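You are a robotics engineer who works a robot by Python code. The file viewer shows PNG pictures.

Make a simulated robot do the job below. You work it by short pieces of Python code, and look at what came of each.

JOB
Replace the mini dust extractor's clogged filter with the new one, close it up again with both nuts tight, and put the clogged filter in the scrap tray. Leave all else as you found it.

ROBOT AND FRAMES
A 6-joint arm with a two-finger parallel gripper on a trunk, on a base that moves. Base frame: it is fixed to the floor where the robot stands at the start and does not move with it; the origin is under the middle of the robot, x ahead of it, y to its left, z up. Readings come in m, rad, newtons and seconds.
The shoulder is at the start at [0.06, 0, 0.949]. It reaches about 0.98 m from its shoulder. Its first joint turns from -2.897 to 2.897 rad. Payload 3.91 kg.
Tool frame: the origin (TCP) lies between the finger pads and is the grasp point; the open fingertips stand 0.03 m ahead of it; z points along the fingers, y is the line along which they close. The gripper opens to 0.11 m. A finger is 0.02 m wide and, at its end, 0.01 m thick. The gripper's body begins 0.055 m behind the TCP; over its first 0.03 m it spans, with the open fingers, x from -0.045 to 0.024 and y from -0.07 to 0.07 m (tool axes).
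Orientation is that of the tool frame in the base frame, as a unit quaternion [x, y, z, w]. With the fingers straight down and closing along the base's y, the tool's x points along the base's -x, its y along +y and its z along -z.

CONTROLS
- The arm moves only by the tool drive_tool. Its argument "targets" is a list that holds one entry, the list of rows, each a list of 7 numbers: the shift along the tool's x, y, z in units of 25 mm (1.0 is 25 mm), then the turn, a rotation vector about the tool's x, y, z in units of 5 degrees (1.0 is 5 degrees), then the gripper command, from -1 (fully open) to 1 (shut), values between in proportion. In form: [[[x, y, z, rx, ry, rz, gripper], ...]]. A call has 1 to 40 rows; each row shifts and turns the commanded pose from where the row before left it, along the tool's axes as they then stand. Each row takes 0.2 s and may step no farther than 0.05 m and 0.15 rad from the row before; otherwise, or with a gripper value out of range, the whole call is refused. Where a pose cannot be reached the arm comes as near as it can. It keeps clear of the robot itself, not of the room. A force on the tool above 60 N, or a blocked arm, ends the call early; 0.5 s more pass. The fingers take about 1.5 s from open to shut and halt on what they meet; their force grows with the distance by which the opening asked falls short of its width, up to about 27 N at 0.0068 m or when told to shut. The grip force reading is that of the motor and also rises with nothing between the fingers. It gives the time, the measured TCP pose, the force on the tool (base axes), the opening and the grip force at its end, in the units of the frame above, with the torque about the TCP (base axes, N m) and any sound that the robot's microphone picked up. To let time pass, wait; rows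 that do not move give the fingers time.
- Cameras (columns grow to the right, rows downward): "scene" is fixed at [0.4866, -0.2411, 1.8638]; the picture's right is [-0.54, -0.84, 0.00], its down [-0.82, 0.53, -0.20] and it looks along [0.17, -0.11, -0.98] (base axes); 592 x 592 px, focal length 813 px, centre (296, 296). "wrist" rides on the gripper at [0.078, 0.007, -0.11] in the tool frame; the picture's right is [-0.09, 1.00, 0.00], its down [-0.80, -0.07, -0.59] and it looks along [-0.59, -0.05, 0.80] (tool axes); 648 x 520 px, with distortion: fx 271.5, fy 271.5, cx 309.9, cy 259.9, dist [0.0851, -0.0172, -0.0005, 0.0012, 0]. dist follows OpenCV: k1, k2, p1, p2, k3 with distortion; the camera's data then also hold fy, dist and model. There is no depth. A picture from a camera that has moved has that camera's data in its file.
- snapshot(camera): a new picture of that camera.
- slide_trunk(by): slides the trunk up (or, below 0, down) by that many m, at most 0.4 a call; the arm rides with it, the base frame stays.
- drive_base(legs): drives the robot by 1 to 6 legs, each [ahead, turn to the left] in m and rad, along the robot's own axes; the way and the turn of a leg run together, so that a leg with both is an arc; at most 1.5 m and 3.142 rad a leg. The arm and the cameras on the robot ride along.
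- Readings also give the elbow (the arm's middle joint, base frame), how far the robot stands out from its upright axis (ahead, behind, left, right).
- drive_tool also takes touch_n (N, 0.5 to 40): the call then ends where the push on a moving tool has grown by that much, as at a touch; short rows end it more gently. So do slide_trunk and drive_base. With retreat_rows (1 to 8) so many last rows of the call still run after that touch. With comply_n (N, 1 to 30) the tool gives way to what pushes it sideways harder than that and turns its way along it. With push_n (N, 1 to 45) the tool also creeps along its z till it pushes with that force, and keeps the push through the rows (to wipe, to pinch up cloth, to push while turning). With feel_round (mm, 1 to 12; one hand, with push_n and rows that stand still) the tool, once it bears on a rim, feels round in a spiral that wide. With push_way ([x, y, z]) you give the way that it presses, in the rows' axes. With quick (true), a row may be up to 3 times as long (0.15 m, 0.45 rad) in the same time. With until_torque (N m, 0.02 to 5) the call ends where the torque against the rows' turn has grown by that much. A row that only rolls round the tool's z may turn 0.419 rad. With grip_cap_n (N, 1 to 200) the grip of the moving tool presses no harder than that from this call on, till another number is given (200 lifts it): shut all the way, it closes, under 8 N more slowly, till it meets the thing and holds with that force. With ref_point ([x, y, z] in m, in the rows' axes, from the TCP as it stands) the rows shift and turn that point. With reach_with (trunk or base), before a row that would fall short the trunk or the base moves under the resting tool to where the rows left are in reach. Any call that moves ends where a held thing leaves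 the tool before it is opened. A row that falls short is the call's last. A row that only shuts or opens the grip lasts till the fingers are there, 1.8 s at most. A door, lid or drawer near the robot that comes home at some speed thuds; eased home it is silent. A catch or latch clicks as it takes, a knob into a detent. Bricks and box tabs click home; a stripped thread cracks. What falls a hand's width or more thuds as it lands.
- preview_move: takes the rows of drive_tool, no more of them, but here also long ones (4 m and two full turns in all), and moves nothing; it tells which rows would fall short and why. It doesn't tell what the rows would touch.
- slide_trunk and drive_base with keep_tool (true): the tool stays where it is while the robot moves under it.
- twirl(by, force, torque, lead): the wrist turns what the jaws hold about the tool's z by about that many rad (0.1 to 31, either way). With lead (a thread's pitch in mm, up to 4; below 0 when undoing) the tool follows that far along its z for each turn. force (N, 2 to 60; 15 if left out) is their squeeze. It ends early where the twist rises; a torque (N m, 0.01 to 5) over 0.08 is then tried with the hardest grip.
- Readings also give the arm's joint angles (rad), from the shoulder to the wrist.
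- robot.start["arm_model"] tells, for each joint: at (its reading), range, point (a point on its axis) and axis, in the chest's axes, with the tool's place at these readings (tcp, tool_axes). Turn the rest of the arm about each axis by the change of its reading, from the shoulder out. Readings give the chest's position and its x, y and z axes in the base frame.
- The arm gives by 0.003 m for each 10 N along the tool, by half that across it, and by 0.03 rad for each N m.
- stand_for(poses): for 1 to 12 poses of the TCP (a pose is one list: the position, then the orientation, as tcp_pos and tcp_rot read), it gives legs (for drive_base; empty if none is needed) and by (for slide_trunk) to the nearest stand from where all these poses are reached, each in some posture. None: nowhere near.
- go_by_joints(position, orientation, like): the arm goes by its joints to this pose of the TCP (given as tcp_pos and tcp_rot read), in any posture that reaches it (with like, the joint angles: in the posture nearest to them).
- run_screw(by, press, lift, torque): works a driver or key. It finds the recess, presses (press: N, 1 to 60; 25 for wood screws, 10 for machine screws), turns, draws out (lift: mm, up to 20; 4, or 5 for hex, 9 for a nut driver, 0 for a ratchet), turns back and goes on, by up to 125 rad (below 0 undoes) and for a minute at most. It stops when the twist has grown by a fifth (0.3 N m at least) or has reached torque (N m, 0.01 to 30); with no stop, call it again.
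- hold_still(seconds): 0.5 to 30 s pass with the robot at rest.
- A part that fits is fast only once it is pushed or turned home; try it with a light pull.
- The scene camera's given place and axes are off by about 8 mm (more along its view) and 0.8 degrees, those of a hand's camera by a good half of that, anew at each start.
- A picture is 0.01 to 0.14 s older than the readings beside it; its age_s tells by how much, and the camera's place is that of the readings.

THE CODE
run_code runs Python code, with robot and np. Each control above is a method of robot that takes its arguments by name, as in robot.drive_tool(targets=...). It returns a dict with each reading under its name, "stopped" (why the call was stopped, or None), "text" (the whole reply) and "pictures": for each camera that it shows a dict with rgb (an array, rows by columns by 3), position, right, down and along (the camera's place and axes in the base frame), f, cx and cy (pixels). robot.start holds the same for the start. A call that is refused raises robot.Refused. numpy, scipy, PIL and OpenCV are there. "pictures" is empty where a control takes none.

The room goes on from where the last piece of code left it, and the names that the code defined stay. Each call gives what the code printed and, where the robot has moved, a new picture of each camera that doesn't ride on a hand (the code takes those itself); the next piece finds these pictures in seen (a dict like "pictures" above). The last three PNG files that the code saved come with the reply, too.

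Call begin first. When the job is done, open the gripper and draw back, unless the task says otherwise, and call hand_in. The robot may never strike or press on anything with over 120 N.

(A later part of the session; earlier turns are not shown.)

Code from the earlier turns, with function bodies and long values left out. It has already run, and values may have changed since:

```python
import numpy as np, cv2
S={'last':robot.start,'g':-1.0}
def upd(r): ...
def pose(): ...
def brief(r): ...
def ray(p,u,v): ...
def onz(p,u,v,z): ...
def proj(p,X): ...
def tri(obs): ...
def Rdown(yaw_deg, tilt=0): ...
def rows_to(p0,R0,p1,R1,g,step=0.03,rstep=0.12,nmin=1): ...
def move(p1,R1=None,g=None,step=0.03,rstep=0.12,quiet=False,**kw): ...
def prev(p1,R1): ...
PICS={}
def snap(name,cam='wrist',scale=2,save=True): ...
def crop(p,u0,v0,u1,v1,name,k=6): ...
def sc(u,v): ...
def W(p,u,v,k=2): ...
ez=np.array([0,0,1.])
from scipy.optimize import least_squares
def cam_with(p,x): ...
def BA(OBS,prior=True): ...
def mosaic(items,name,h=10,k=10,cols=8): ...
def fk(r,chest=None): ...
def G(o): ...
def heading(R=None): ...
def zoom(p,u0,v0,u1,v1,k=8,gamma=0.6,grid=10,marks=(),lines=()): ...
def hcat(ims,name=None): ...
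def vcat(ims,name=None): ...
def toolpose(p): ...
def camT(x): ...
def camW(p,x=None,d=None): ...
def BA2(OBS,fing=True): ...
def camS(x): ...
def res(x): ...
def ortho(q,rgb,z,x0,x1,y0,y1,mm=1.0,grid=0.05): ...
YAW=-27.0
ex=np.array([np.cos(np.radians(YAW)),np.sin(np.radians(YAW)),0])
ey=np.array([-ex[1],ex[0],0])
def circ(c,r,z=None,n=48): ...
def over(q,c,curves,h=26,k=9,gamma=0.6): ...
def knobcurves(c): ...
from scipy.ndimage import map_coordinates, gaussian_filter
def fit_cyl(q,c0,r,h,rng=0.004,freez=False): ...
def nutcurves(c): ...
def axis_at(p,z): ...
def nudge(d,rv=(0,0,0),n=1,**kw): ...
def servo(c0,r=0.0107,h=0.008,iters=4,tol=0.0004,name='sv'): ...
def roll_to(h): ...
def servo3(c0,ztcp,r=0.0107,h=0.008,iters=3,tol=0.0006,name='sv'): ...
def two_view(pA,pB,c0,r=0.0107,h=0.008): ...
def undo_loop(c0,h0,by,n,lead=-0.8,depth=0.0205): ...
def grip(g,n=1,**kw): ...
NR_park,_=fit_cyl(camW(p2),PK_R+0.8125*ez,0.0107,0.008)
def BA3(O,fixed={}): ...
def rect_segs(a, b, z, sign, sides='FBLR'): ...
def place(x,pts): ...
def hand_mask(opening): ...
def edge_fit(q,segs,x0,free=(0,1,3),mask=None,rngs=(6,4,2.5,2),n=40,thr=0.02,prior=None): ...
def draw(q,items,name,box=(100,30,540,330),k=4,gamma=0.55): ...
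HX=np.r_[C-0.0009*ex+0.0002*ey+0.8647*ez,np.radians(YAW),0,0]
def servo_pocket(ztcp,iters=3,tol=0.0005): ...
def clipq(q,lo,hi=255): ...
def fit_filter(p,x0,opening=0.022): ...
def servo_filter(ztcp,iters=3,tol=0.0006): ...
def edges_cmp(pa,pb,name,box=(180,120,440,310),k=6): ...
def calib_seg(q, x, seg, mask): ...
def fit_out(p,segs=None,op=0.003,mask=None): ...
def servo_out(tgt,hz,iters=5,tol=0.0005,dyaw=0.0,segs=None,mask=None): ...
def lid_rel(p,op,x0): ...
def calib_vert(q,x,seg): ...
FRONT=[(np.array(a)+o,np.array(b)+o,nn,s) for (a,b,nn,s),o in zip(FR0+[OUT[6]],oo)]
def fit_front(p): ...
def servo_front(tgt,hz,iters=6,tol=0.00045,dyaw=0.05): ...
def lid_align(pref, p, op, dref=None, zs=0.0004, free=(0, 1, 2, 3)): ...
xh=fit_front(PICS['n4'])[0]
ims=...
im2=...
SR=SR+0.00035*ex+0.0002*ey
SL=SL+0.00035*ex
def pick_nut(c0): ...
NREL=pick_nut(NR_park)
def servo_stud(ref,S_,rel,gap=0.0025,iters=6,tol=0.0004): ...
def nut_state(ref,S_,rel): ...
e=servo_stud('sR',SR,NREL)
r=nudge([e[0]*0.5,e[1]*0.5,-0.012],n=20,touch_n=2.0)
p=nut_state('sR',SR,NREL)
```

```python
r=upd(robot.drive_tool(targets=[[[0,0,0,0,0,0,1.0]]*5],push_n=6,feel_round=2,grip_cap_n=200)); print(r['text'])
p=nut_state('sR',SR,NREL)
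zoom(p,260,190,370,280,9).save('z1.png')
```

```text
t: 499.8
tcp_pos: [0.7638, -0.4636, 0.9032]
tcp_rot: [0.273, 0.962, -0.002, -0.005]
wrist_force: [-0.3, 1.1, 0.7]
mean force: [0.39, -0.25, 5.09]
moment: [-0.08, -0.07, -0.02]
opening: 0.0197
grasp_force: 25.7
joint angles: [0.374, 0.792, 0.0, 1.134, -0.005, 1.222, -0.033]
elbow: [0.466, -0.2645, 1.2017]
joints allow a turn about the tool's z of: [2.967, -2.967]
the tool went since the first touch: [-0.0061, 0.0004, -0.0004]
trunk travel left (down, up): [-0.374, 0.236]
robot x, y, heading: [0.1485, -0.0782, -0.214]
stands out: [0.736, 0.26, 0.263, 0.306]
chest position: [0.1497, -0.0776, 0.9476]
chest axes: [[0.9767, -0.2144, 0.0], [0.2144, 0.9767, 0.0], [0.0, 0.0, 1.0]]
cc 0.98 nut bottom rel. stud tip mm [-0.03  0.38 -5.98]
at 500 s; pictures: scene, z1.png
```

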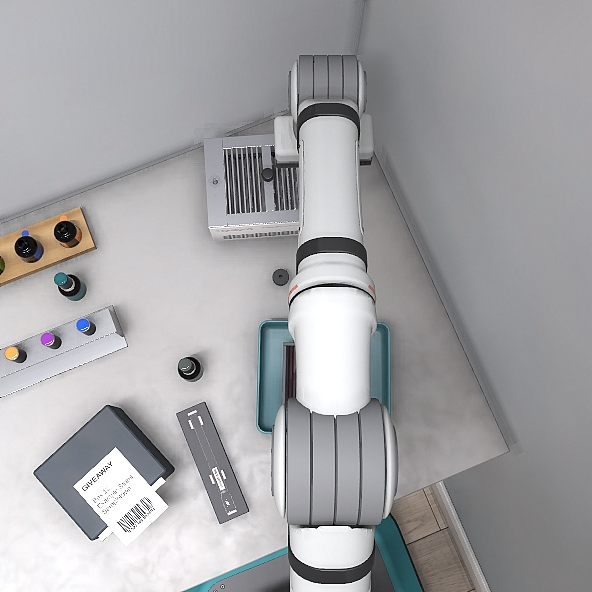

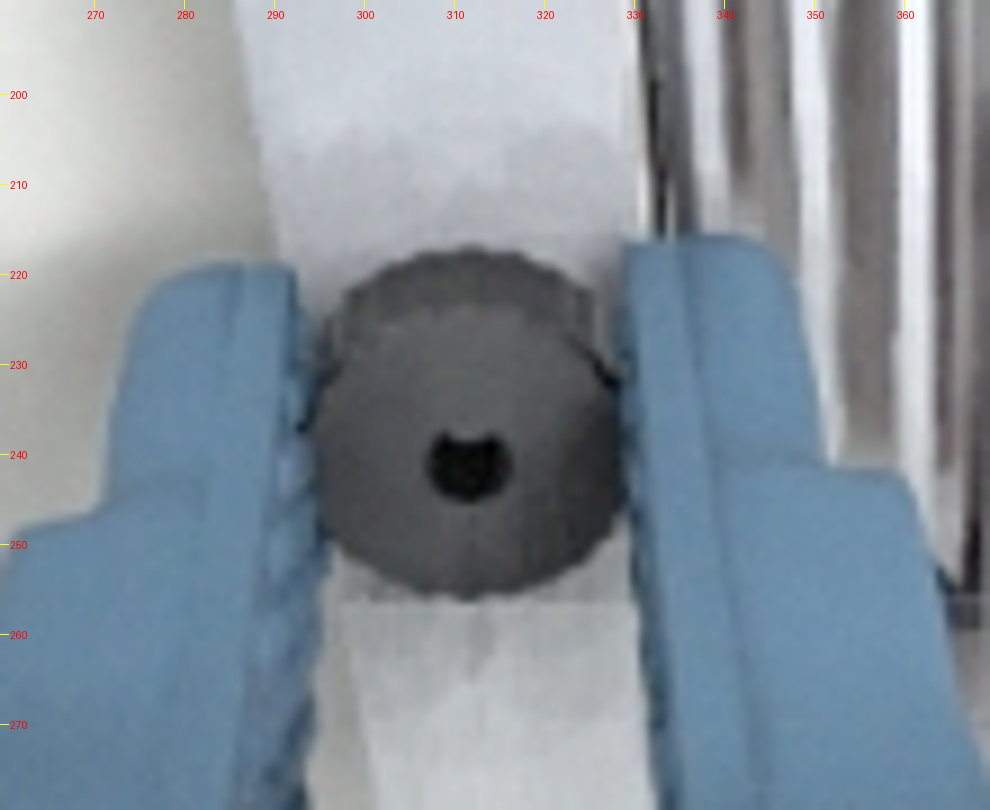

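```python
def roll_rows(rad,step=0.2,dz=0.0,g=None):
    n=int(np.ceil(abs(rad)/step)); return [[0,0,float(dz/n/0.025),0,0,float(rad/n/np.radians(5)),S['g'] if g is None else g]]*n
S['g']=1.0
r=upd(robot.drive_tool(targets=[roll_rows(-np.radians(15-heading()))],push_n=2,grip_cap_n=15)); brief(r); print(heading())
r=upd(robot.drive_tool(targets=[roll_rows(2.6,0.15)],push_n=3,until_torque=0.1)); brief(r); print(heading())
p=snap('q1')
```

```text
t:501.5 | tcp_pos:[0.7654, -0.464, 0.9021] | tcp_rot:[-0.136, 0.991, 0.001, -0.003] | wrist_force:[0.9, 1.1, 0.7] | moment:[-0.01, 0.05, -0.04] | opening:0.0199 | grasp_force:15.2 | joint angles:[0.374, 0.796, 0.0, 1.131, 0.0, 1.222, -0.864] | stopped: None
   > joints allow a turn about the tool's z of: [3.84, -2.094]
15.628816000264464
t:505.5 | tcp_pos:[0.7636, -0.4653, 0.9022] | tcp_rot:[0.918, 0.396, -0.004, -0.004] | wrist_force:[-2.0, -1.1, 3.0] | moment:[-0.07, 0.06, 0.01] | opening:0.0198 | grasp_force:15.0 | joint angles:[0.375, 0.796, 0.0, 1.134, -0.003, 1.222, 1.737] | stopped: None
   > joints allow a turn about the tool's z of: [1.222, -4.712]
-133.33065872983954
at 506 s; pictures: scene, q1.png
```

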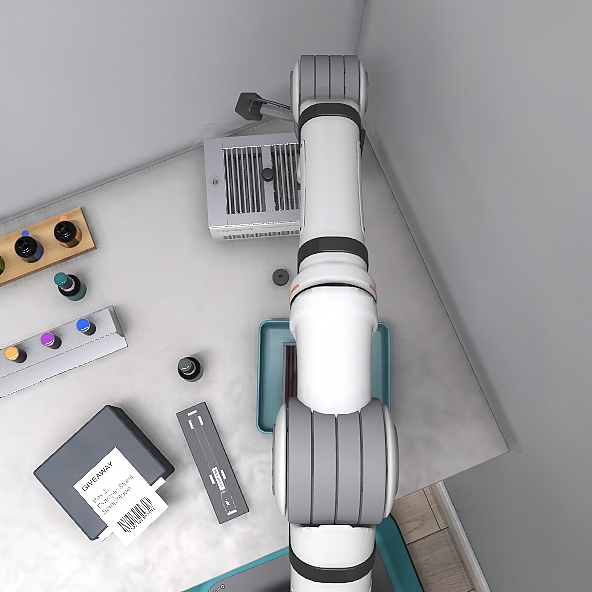

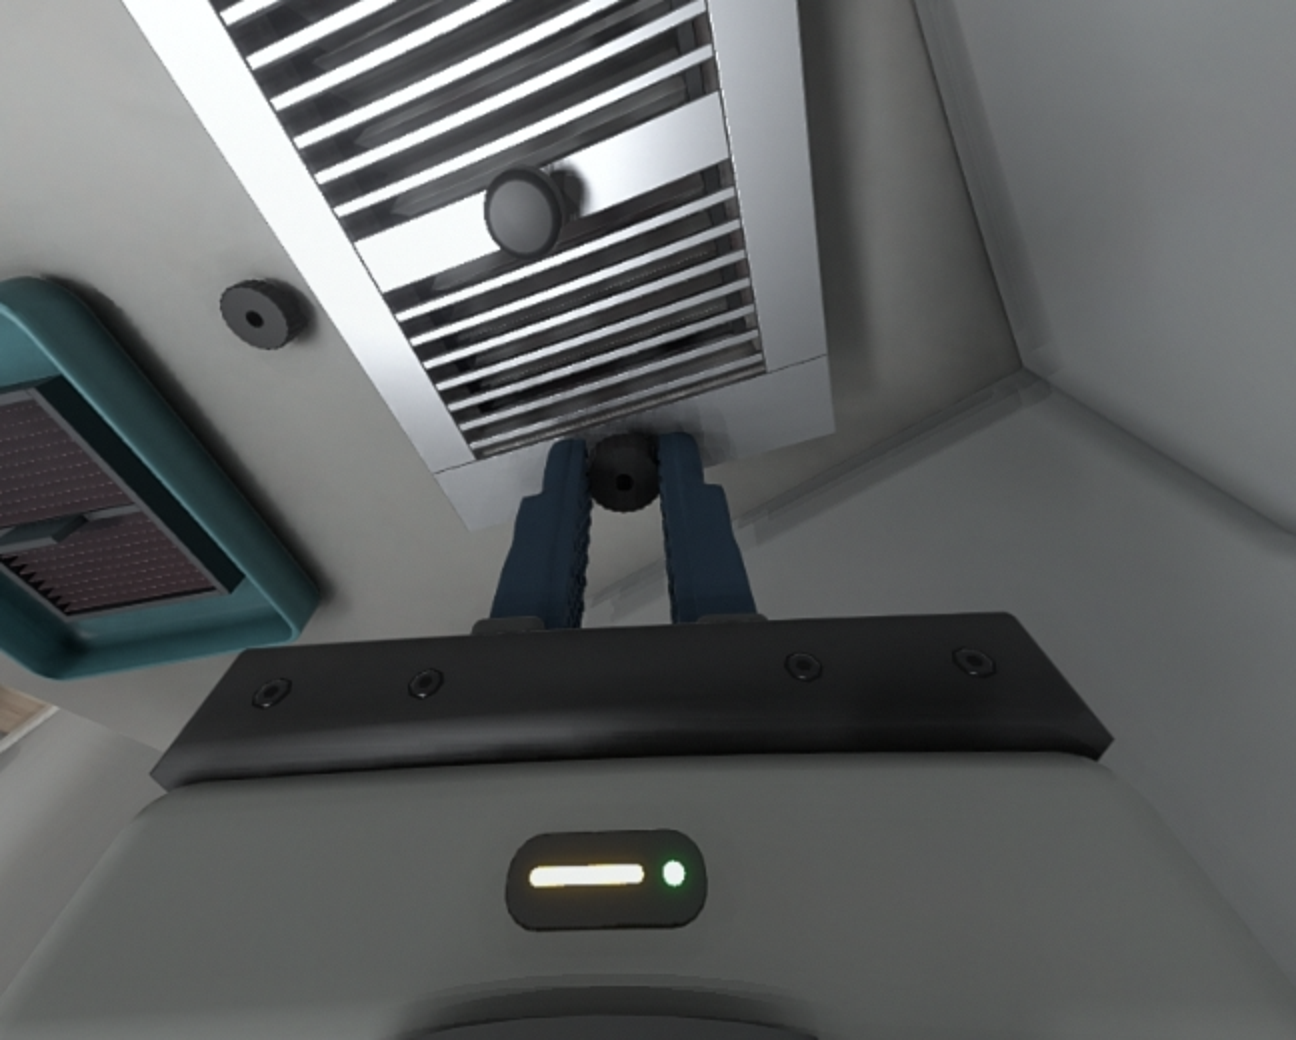

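```python
def do_loop(c0,h0,by,n,lead=1.0,depth=0.0210,**kw):
    c=np.array(c0); tot=0
    for i in range(n):
        pA=snap('A',save=False); hA=heading(); S['g']=G(0.034); roll_to(h0); pB=snap('B',save=False)
        if abs(hA-h0)>80:
            c,tm,e=two_view(pA,pB,c)
        else:
            c,_=fit_cyl(camW(pB),c,0.0107,0.008); tm=toolpose(pB)[0]
        err=c+[0,0,depth]-tm
        if np.abs(err).max()>0.005: print('large error',c,tm); break
        if np.linalg.norm(err)>0.0007: nudge(err*0.7)
        r=upd(robot.twirl(by=by,force=15,lead=lead,**kw)); tot+=r.get('fingers rolled',0)
        print(i,'nut',c,'err',(err*1000).round(1),'| tcp',r['tcp_pos'],'open',r['opening'],'rolled',r.get('fingers rolled'),'total %.1f'%tot,'strokes',r.get('strokes'),r['stopped'])
        if r['stopped'] or r['fingers rolled']<by-0.1: print(r['text']); break
    return c
r=grip(G(0.034),2); brief(r)
tp,R=toolpose(snap('A',save=False))
cR=do_loop(tp-[0,0,0.0205],17,2.6,4)
p=snap('e2',save=False); q=camW(p)
over(q,cR,nutcurves(cR),h=60,k=8).save('z1.png')
```

```text
t:506.3 | tcp_pos:[0.7654, -0.4634, 0.8994] | tcp_rot:[0.917, 0.398, -0.004, -0.003] | wrist_force:[0.3, 0.3, 0.0] | moment:[-0.01, 0.02, 0.02] | opening:0.0341 | grasp_force:0.0 | joint angles:[0.374, 0.798, 0.0, 1.136, -0.003, 1.218, 1.731] | stopped: None
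   > mean force: [-0.39, -0.51, 1.12]
   > joints allow a turn about the tool's z of: [1.222, -4.712]
0 nut [ 0.764  -0.4635  0.8828] err [-0.4 -0.2  3.6] | tcp [0.764, -0.4635, 0.9015] open 0.0339 rolled 2.601 total 2.6 strokes 2 None
1 nut [ 0.7638 -0.464   0.8812] err [-0.2 -0.5  0.3] | tcp [0.7633, -0.4649, 0.9023] open 0.034 rolled 2.601 total 5.2 strokes 2 None
2 nut [ 0.7634 -0.4638  0.8826] err [-0.   0.5  0.8] | tcp [0.7651, -0.4632, 0.9027] open 0.0319 rolled 2.601 total 7.8 strokes 2 None
3 nut [ 0.7637 -0.4631  0.882 ] err [-0.2 -0.4  0.3] | tcp [0.7639, -0.4639, 0.9039] open 0.0338 rolled 2.601 total 10.4 strokes 2 None
at 547 s; pictures: scene, z1.png
```

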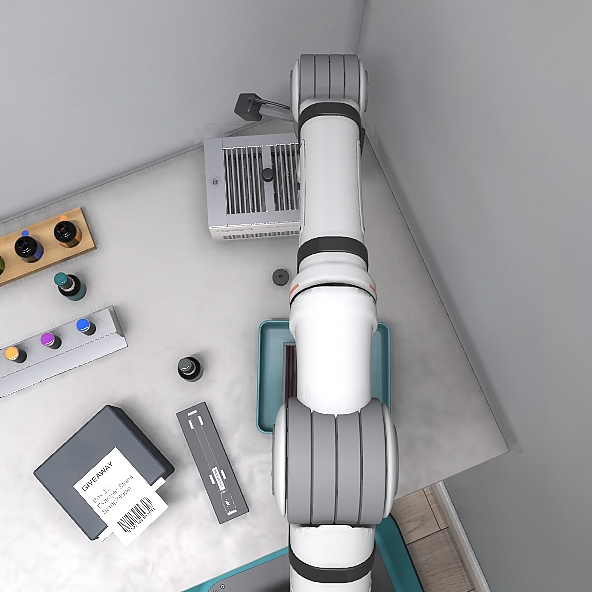

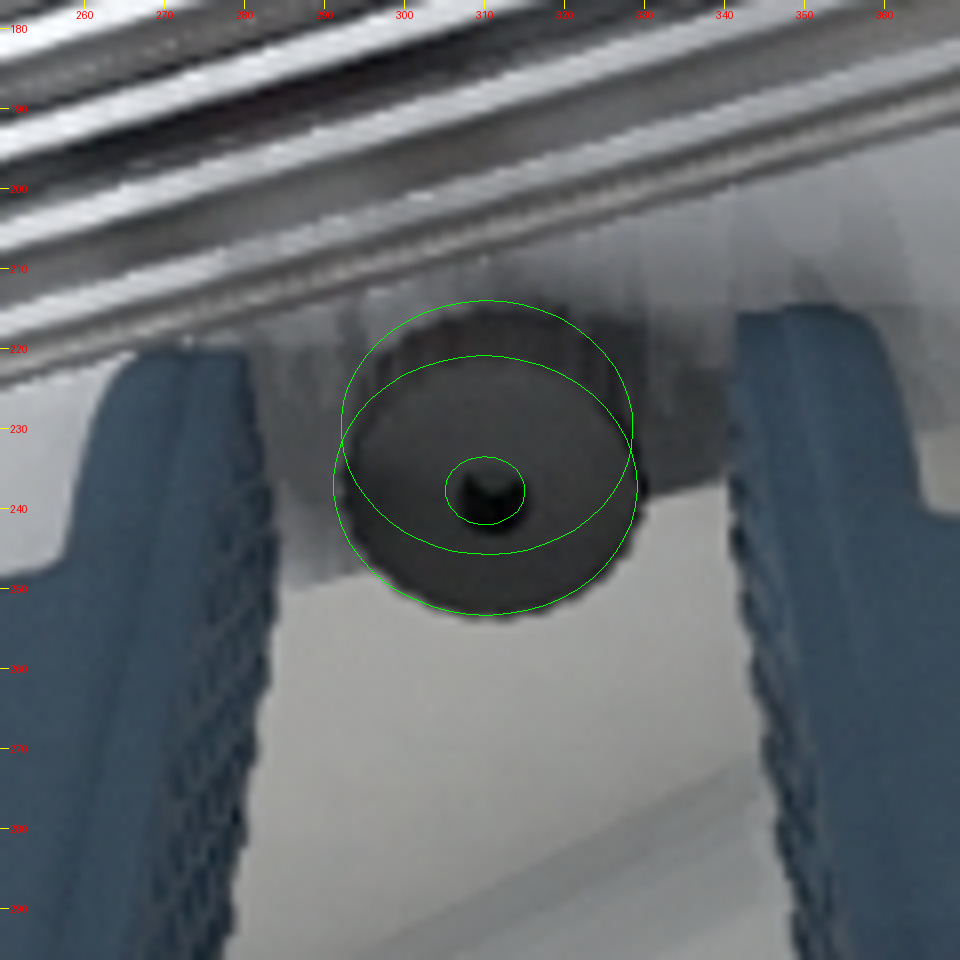

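```python
cR=do_loop(cR,17,2.6,2)
p=snap('e2',save=False); q=camW(p)
over(q,cR,nutcurves(cR),h=60,k=8).save('z1.png')
```

```text
0 nut [ 0.7637 -0.4636  0.8817] err [ 0.1  0.3 -1. ] | tcp [0.763, -0.4633, 0.9024] open 0.0341 rolled 2.601 total 2.6 strokes 2 None
1 nut [ 0.7635 -0.4635  0.8814] err [0.3 0.2 0.4] | tcp [0.7644, -0.4637, 0.9015] open 0.0319 rolled 2.601 total 5.2 strokes 2 None
at 566 s; pictures: scene, z1.png
```

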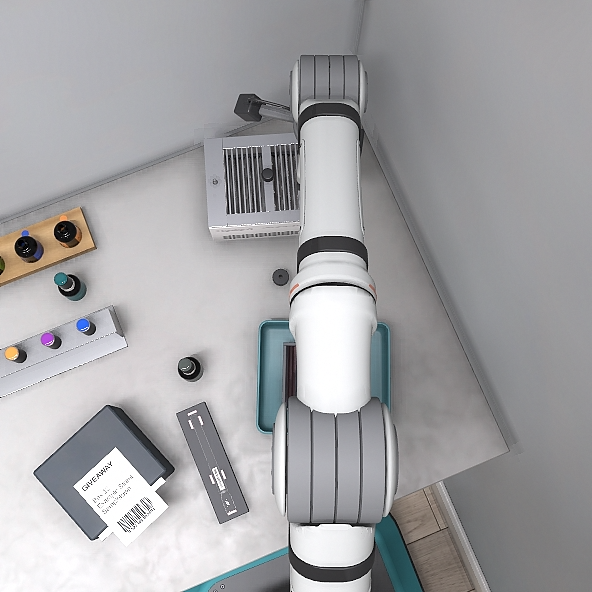

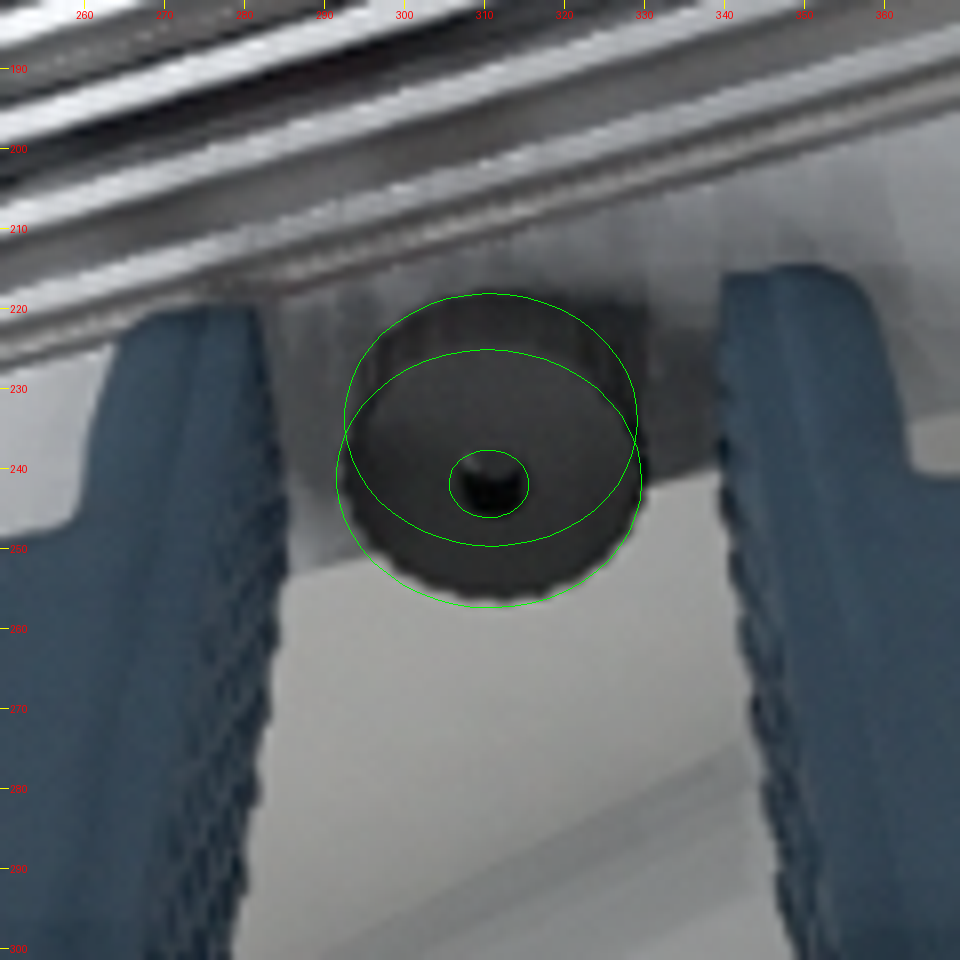

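```python
def ext_patch(box):
    p=robot.snapshot(camera='scene')['pictures']['scene']; u0,v0,u1,v1=box
    return gaussian_filter(p['rgb'].astype('f4').mean(2),0.7)[v0:v1,u0:u1].copy()
def shift(a,b):
    M=np.eye(2,3,dtype='f4')
    try: cv2.findTransformECC(a,b,M,cv2.MOTION_TRANSLATION,(3,60,1e-5),None,1)
    except cv2.error: return np.array([9.,9.])
    return M[:,2].copy()
def mz(n=4):
    v=[]
    for i in range(n):
        r=upd(robot.drive_tool(targets=[[[0,0,0,0,0,0,S['g']]]])); v.append(r['moment'][2])
    return float(np.mean(v))
def recentre(c,h0,depth=0.021):
    pA=snap('A',save=False); hA=heading(); S['g']=G(0.034); roll_to(h0); pB=snap('B',save=False)
    if abs(hA-h0)>80: c,tm,e=two_view(pA,pB,c)
    c,p,q=servo3(c,c[2]+depth,iters=3,tol=0.0005); return c
def creep(box,hmin,step=0.25,tq=0.07):
    a=ext_patch(box); tot=0; h_prev=heading()
    while heading()-np.degrees(step)>hmin:
        r=upd(robot.drive_tool(targets=[roll_rows(step,0.05,dz=step/6.283*0.001)],until_torque=tq))
        tot+=np.radians(h_prev-heading()); h_prev=heading(); s_=shift(a,ext_patch(box))
        print('turned %.2f'%tot,'M',r['moment'],'F',r['wrist_force'],'ext shift px',s_.round(2),r['stopped'])
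        if r['stopped'] or np.abs(s_).max()>0.8 or abs(r['moment'][2])>0.1: return True
    return False
BOXR=(198,195,250,246)
cR=recentre(cR,17)
r=grip(1.0,1,grip_cap_n=200); r=grip(1.0,2); brief(r)
hit=creep(BOXR,-134)
```

```text
seen [ 0.7633 -0.4633  0.8809] score 0.53 err mm [-0.4 -0.2 -0.1]
t:569.8 | tcp_pos:[0.7643, -0.4638, 0.9016] | tcp_rot:[-0.151, 0.988, 0.005, -0.003] | wrist_force:[-0.5, 0.0, -0.3] | moment:[0.02, 0.04, 0.04] | opening:0.0204 | grasp_force:26.9 | joint angles:[0.375, 0.796, 0.0, 1.134, 0.002, 1.222, -0.895] | stopped: None
   > mean force: [0.16, 0.11, -0.3]
   > joints allow a turn about the tool's z of: [3.84, -2.094]
turned 0.24 M [-0.03, 0.02, 0.07] F [1.1, -1.2, 1.1] ext shift px [ 0.01 -0.  ] None
turned 0.50 M [0.01, 0.01, 0.03] F [-0.2, 0.8, 0.8] ext shift px [0.01 0.02] None
turned 0.75 M [0.04, -0.03, 0.07] F [1.1, -1.7, 0.2] ext shift px [0.01 0.02] None
turned 1.00 M [-0.07, 0.01, 0.1] F [2.9, -1.4, -0.1] ext shift px [0.01 0.01] None
turned 1.25 M [-0.03, 0.11, 0.11] F [-2.9, -0.2, 0.0] ext shift px [ 0.03 -0.  ] None
at 577 s; pictures: scene
```

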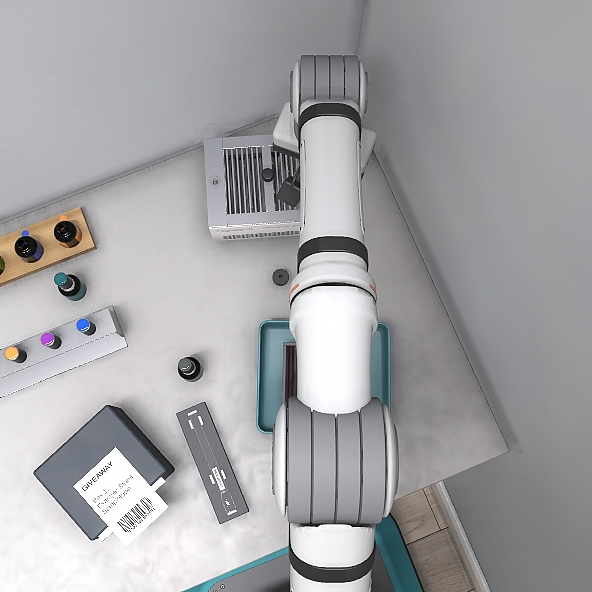

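```python
def creep2(box,hmin,step=0.15,tmax=0.25,nmax=12):
    a=ext_patch(box); tot=0; h_prev=heading()
    for i in range(nmax):
        if heading()-np.degrees(step)<hmin: print('end of swing'); return 'swing'
        r=upd(robot.drive_tool(targets=[roll_rows(step,0.05)],until_torque=0.12))
        tot+=np.radians(h_prev-heading()); h_prev=heading(); s_=shift(a,ext_patch(box)); m=mz(4)
        print('turned %.2f'%tot,'M0 %.2f'%r['moment'][2],'Mz %.3f'%m,'F',S['last']['wrist_force'],'open',r['opening'],'ext shift px',s_.round(2),r['stopped'],[l for l in r['text'].split('\n') if 'sound' in l or 'hear' in l])
        if r['stopped'] or np.abs(s_).max()>0.8 or m>tmax: return 'hit'
print(mz(5))
creep2(BOXR,-134,nmax=5)
```

```text
0.03799999999999999
turned 0.15 M0 0.14 Mz 0.043 F [-1.0, 0.8, 0.7] open 0.0197 ext shift px [-0.   -0.01] None []
turned 0.30 M0 0.08 Mz 0.043 F [-1.1, 0.6, -0.4] open 0.0195 ext shift px [-0.02  0.01] None []
turned 0.45 M0 0.17 Mz 0.087 F [-2.5, -1.0, -0.9] open 0.0195 ext shift px [ 0.07 -0.09] None []
turned 0.54 M0 -0.07 Mz -0.035 F [1.2, -1.3, 1.1] open 0.0195 ext shift px [-0.09 -0.02] stopped in row 3: the torque grew by the amount asked; the commanded pose is now the measured one []
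at 589 s; pictures: scene
```

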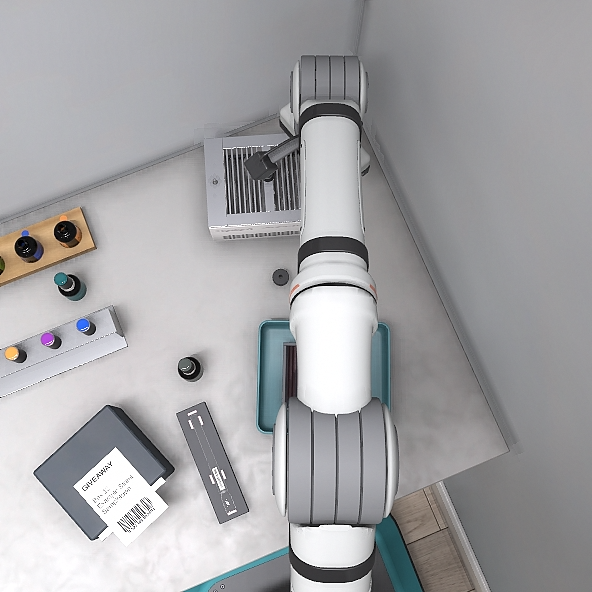

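```python
def probe(box,steps,tq,step=0.09):
    a=ext_patch(box); tot=0; h_prev=heading(); j0=S['last']['joint angles'][6]
    for i in range(steps):
        m0=S['last']['moment'][2]
        r=upd(robot.drive_tool(targets=[roll_rows(step,0.03)],until_torque=max(0.05,tq-max(m0,0))))
        tot+=np.radians(h_prev-heading()); h_prev=heading(); s_=shift(a,ext_patch(box))
        print('turned %.3f'%tot,'M',r['moment'],'F',r['wrist_force'],'open',r['opening'],'ext shift px',s_.round(2),r['stopped'],[l for l in r['text'].split('\n') if 'sound' in l or 'hear' in l])
        if r['stopped'] or np.abs(s_).max()>0.8: break
probe(BOXR,5,0.28)
p=snap('q2')
```

```text
turned 0.081 M [0.04, -0.08, 0.14] F [-1.2, -0.3, 0.0] open 0.0195 ext shift px [-0.08  0.03] None []
turned 0.171 M [-0.02, -0.05, 0.13] F [-0.9, 1.0, 1.6] open 0.0195 ext shift px [-0.09  0.06] None []
turned 0.259 M [-0.02, -0.05, 0.18] F [-1.7, 0.6, -0.4] open 0.0195 ext shift px [-0.08  0.04] None []
turned 0.350 M [0.01, -0.02, 0.18] F [-1.9, 0.5, 0.3] open 0.0195 ext shift px [-0.09  0.04] None []
turned 0.439 M [-0.01, -0.03, 0.17] F [-3.0, -0.6, 0.1] open 0.0195 ext shift px [-0.07  0.06] None []
at 593 s; pictures: scene, q2.png
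```

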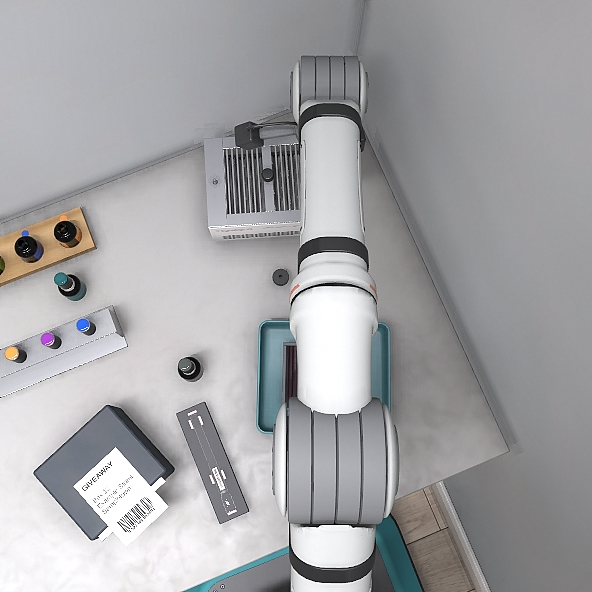

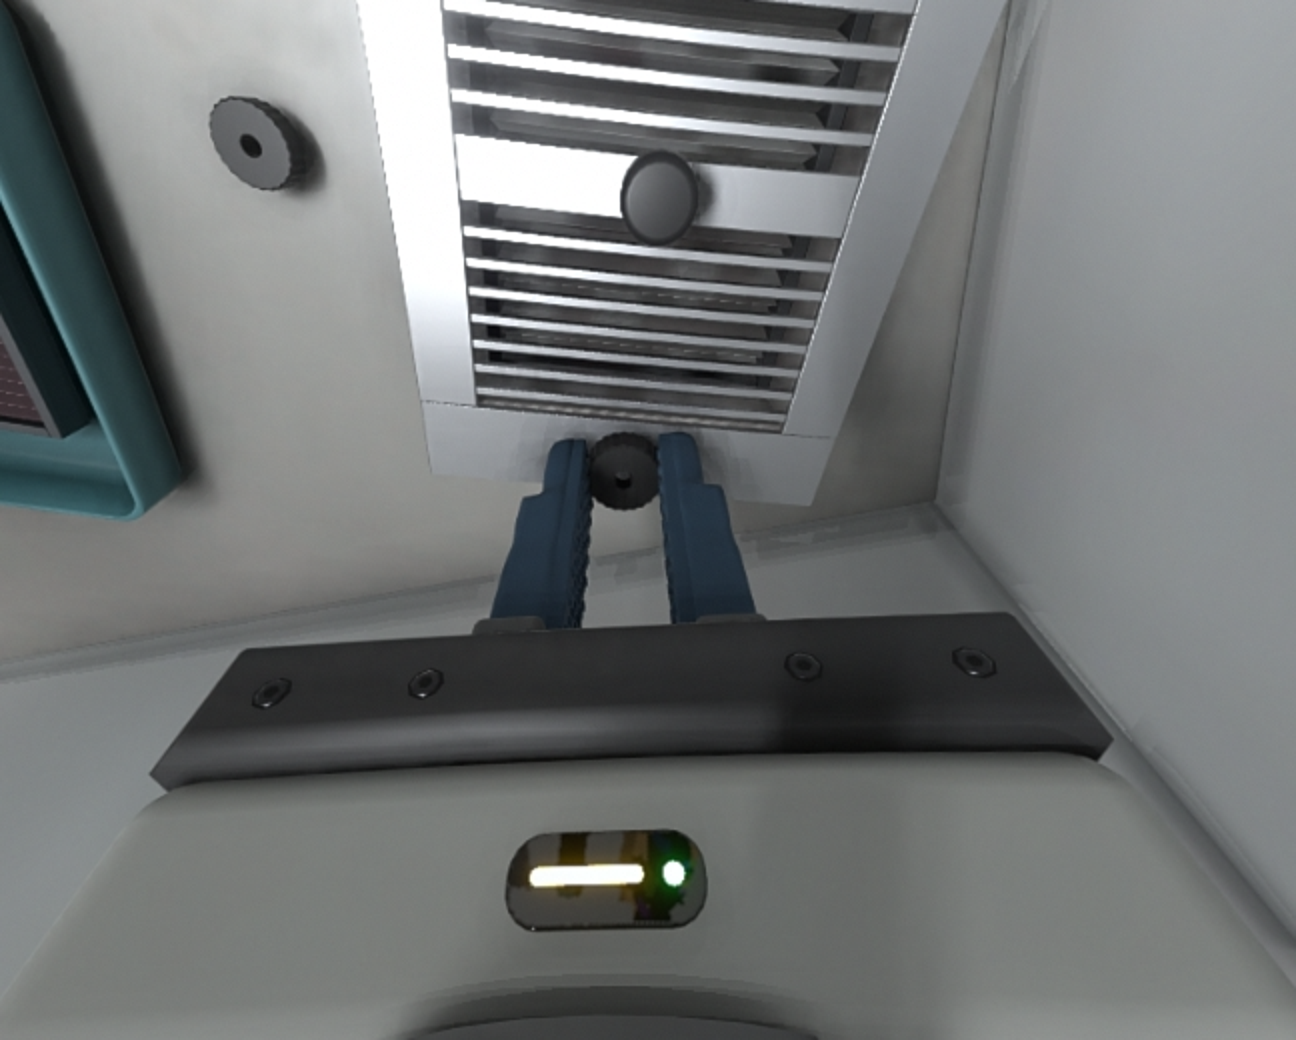

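```python
def knurl(p,rel=np.array([0,0,0.0208])):
    tp,R=toolpose(p); q=camW(p); c,_=fit_cyl(q,tp+R.apply(rel),0.0107,0.008,rng=0.0016)
    a=np.radians(np.arange(-65,65.1,0.5)); g=p['rgb'].astype(float).mean(2); out=[]
    for rr in np.arange(0.0085,0.0125,0.0001):
        X=c+R.apply(np.stack([-rr*np.cos(a),rr*np.sin(a),0*a],1)); U=proj(q,X); out.append(map_coordinates(g,[U[:,1],U[:,0]],order=3))
    out=np.array(out); lo=np.median(out[:5],0); hi=np.median(out[-5:],0); rad=((hi-out)/(hi-lo)).sum(0)*0.1+8.5
    rad=rad-gaussian_filter(rad,16,mode='nearest'); w=np.hanning(len(a)); best=max(range(14,40),key=lambda n:abs((rad*w*np.exp(-1j*n*a)).sum()))
    return best,{n:(round(float(abs(z)/w.sum()*2),3),round(float(np.degrees(np.angle(z))/n),1)) for n in (best,) for z in[(rad*w*np.exp(-1j*n*a)).sum()]},out
ps=[PICS['q2']]
for i in range(3):
    probe(BOXR,1,0.3); ps.append(snap('kn',save=False))
for p in ps: print(heading(toolpose(p)[1]),knurl(p)[:2])
hcat([zoom(p,288,212,336,262,9,gamma=0.5) for p in ps],'z1')
```

```text
turned 0.092 M [0.01, -0.03, 0.21] F [-2.0, 1.1, -0.5] open 0.0195 ext shift px [-0.   -0.01] None []
turned 0.089 M [-0.05, -0.09, 0.19] F [-1.9, 0.2, -0.7] open 0.0195 ext shift px [-0.    0.01] None []
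turned 0.086 M [-0.04, -0.04, 0.24] F [-3.7, -1.3, -0.3] open 0.0195 ext shift px [-0.05  0.  ] None []
-110.04540757512112 (24, {24: (0.386, 2.4)})
-115.33737275021463 (24, {24: (0.441, 2.8)})
-120.44488097260071 (24, {24: (0.253, 3.2)})
-125.33762603725256 (24, {24: (0.3, 2.9)})
at 596 s; pictures: scene, z1.png
```

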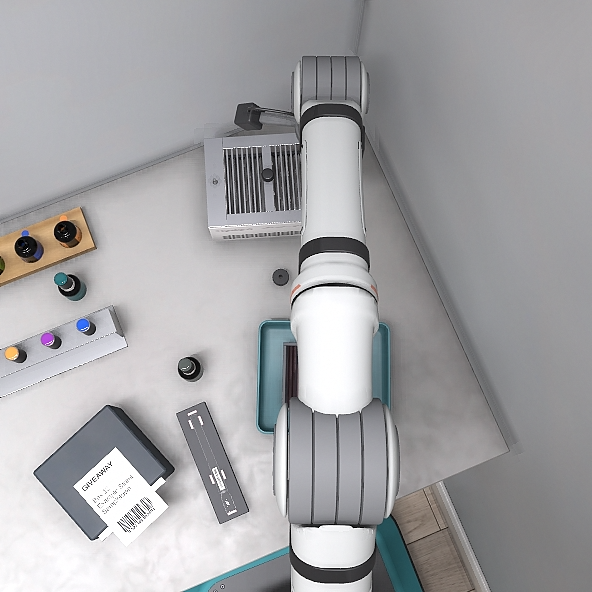

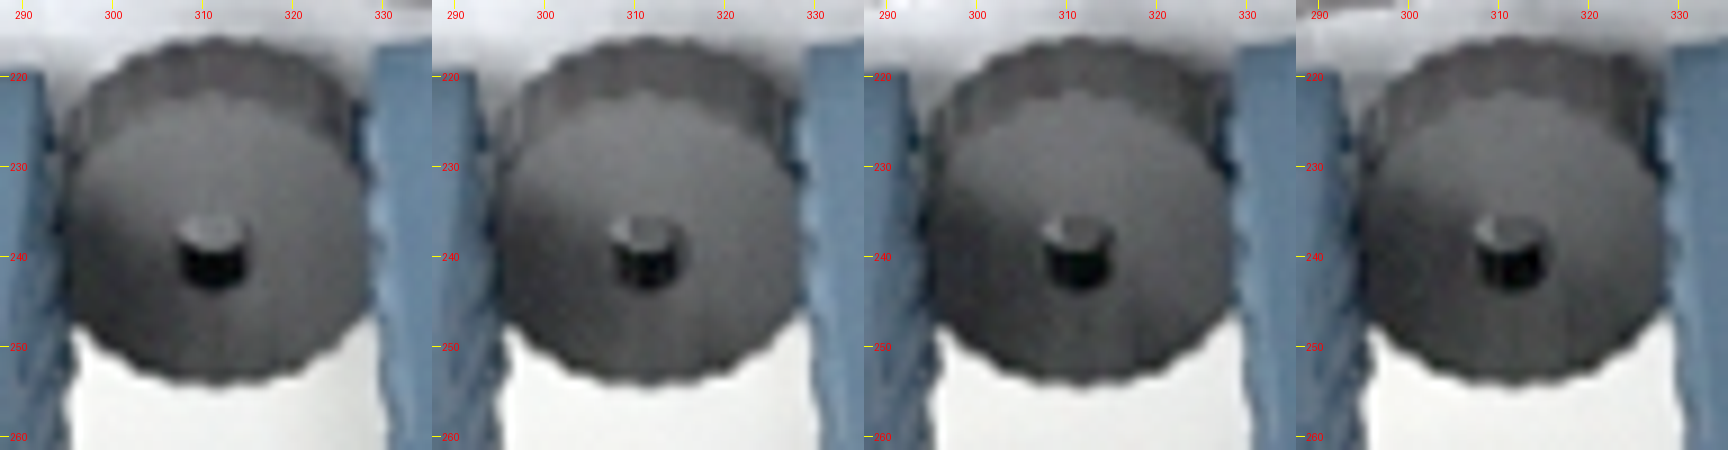

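```python
r=grip(G(0.034),2)
cR=recentre(cR,-20)
r=grip(1.0,1,grip_cap_n=200); r=grip(1.0,2); brief(r)
def snug(box,target,nmax,step=0.09):
    a=ext_patch(box); tot=0; h_prev=heading(); ms=[]; print('knurl',knurl(snap('kn',save=False))[:2])
    for i in range(nmax):
        r=upd(robot.drive_tool(targets=[roll_rows(step,0.03)],until_torque=0.4))
        tot+=np.radians(h_prev-heading()); h_prev=heading(); s_=shift(a,ext_patch(box)); ms.append(r['moment'][2])
        print('turned %.3f'%tot,'M',r['moment'],'F',r['wrist_force'],'open',r['opening'],'ext px',s_.round(2),'knurl',knurl(snap('kn',save=False))[1],r['stopped'],[l for l in r['text'].split('\n') if 'sound' in l or 'hear' in l])
        if r['stopped'] or np.abs(s_).max()>0.6 or np.mean(ms[-2:])>=target: break
snug(BOXR,0.30,9)
```

```text
seen [ 0.763  -0.4638  0.8805] score 0.44 err mm [-0.1  0.1  0. ]
t:600.9 | tcp_pos:[0.7647, -0.4639, 0.9016] | tcp_rot:[0.174, 0.985, 0.002, -0.002] | wrist_force:[3.5, -0.4, 1.9] | moment:[-0.06, -0.02, -0.05] | opening:0.0207 | grasp_force:27.4 | joint angles:[0.375, 0.792, 0.0, 1.14, 0.002, 1.218, -0.241] | stopped: None
   > mean force: [3.46, 1.15, 2.61]
   > joints allow a turn about the tool's z of: [3.142, -2.618]
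knurl (24, {24: (0.19, 1.7)})
turned 0.084 M [0.12, -0.02, 0.07] F [0.4, 1.8, 2.7] open 0.0205 ext px [0.   0.01] knurl {16: (0.169, 2.1)} None []
turned 0.179 M [0.12, 0.02, 0.0] F [-1.4, 3.9, 2.0] open 0.0198 ext px [-0. -0.] knurl {16: (0.417, 3.2)} None []
turned 0.264 M [0.07, 0.04, 0.14] F [2.3, 2.2, 3.1] open 0.0198 ext px [0.   0.01] knurl {24: (0.197, 5.5)} None []
turned 0.353 M [0.02, -0.05, 0.2] F [0.9, 1.5, 2.1] open 0.0194 ext px [ 0.01 -0.01] knurl {24: (0.181, 4.0)} None []
turned 0.443 M [0.0, 0.07, 0.26] F [-1.0, 5.3, 2.1] open 0.0196 ext px [ 0.02 -0.01] knurl {24: (0.162, 3.4)} None []
turned 0.528 M [0.0, 0.0, 0.22] F [-0.4, 4.4, 2.5] open 0.0196 ext px [ 0.02 -0.01] knurl {23: (0.225, 2.0)} None []
turned 0.624 M [0.19, -0.05, 0.26] F [0.7, 1.2, 2.6] open 0.0196 ext px [ 0.03 -0.02] knurl {16: (0.354, 2.4)} None []
turned 0.711 M [0.02, -0.05, 0.24] F [-0.2, 2.4, 3.0] open 0.0196 ext px [ 0.   -0.02] knurl {23: (0.322, 1.9)} None []
turned 0.799 M [0.03, -0.08, 0.24] F [2.0, 2.3, 2.5] open 0.0196 ext px [ 0.   -0.03] knurl {23: (0.24, 1.3)} None []
at 608 s; pictures: scene
```

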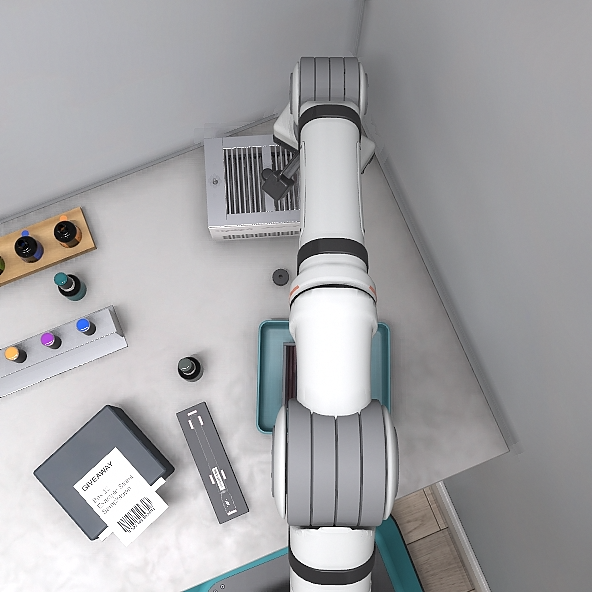

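```python
snug(BOXR,0.30,7)
print(S['last']['text'])
```

```text
knurl (23, {23: (0.176, 0.8)})
turned 0.087 M [0.02, -0.16, 0.25] F [0.1, 2.7, 2.9] open 0.0196 ext px [ 0.   -0.01] knurl {25: (0.187, 1.1)} None []
turned 0.183 M [0.05, -0.17, 0.23] F [0.7, 2.2, 3.9] open 0.0196 ext px [-0.  0.] knurl {25: (0.329, -1.0)} None []
turned 0.272 M [-0.01, -0.14, 0.2] F [-0.4, 3.5, 2.9] open 0.0197 ext px [ 0.   -0.04] knurl {23: (0.451, 1.4)} None []
turned 0.360 M [0.03, 0.11, 0.26] F [2.1, 1.8, 2.7] open 0.0197 ext px [ 0.01 -0.06] knurl {14: (9.882, -5.6)} None []
turned 0.447 M [-0.03, -0.13, 0.3] F [1.6, 3.0, 2.8] open 0.0197 ext px [ 0.03 -0.08] knurl {23: (0.228, 1.6)} None []
turned 0.535 M [0.12, 0.05, 0.29] F [1.8, 2.3, 2.9] open 0.0197 ext px [ 0.01 -0.08] knurl {23: (0.205, 0.8)} None []
turned 0.629 M [0.0, -0.05, 0.31] F [2.2, 3.1, 0.7] open 0.0195 ext px [ 0.02 -0.08] knurl {22: (0.274, 0.1)} None []
t: 614.1
tcp_pos: [0.7623, -0.4625, 0.9032]
tcp_rot: [0.776, 0.63, 0.001, -0.004]
wrist_force: [2.2, 3.1, 0.7]
moment: [0.0, -0.05, 0.31]
opening: 0.0195
grasp_force: 27.3
joint angles: [0.377, 0.791, 0.0, 1.145, 0.005, 1.215, 1.182]
elbow: [0.4641, -0.2642, 1.2008]
joints allow a turn about the tool's z of: [1.745, -4.189]
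trunk travel left (down, up): [-0.374, 0.236]
robot x, y, heading: [0.1486, -0.0782, -0.214]
stands out: [0.739, 0.26, 0.263, 0.297]
chest position: [0.15, -0.0774, 0.9477]
chest axes: [[0.9768, -0.2144, -0.0002], [0.2144, 0.9768, -0.0003], [0.0002, 0.0002, 1.0]]
at 614 s; pictures: scene
```

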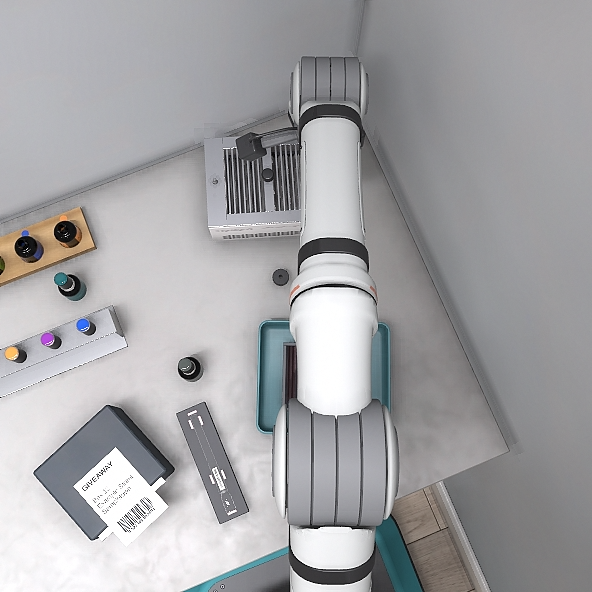

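```python
r=grip(G(0.036),2); brief(r)
r=nudge([0,0,0.035],n=4)
C2=np.array([0.7955,-0.4045,0])
move(C2+0.935*ez,Rdown(-28),quiet=True)
p=snap('r1',save=False); q=camW(p)
HX0=HX.copy()
best=None
HX=np.r_[C2[:2],0.8647,np.radians(-28.5),0,0]
x,info=edge_fit(q,FRONT,HX,free=(0,1,3),rngs=(6,4,3,2,1.5),n=40); print(x,np.degrees(x[3]),info)
draw(q,[(x,FRONT)],'z1')
```

```text
t:615.0 | tcp_pos:[0.7626, -0.4643, 0.9016] | tcp_rot:[0.782, 0.623, 0.001, -0.004] | wrist_force:[0.4, 0.1, -0.7] | moment:[-0.02, 0.0, 0.01] | opening:0.0358 | grasp_force:0.1 | joint angles:[0.379, 0.791, 0.0, 1.143, 0.005, 1.213, 1.199] | stopped: None
   > mean force: [0.29, 0.85, 0.26]
   > joints allow a turn about the tool's z of: [1.745, -4.189]
[ 0.7966 -0.4043  0.8647 -0.5179  0.      0.    ] -29.67386848265876 40:+0.0 40:+0.0 31:-0.5
at 619 s; pictures: scene, z1.png
```

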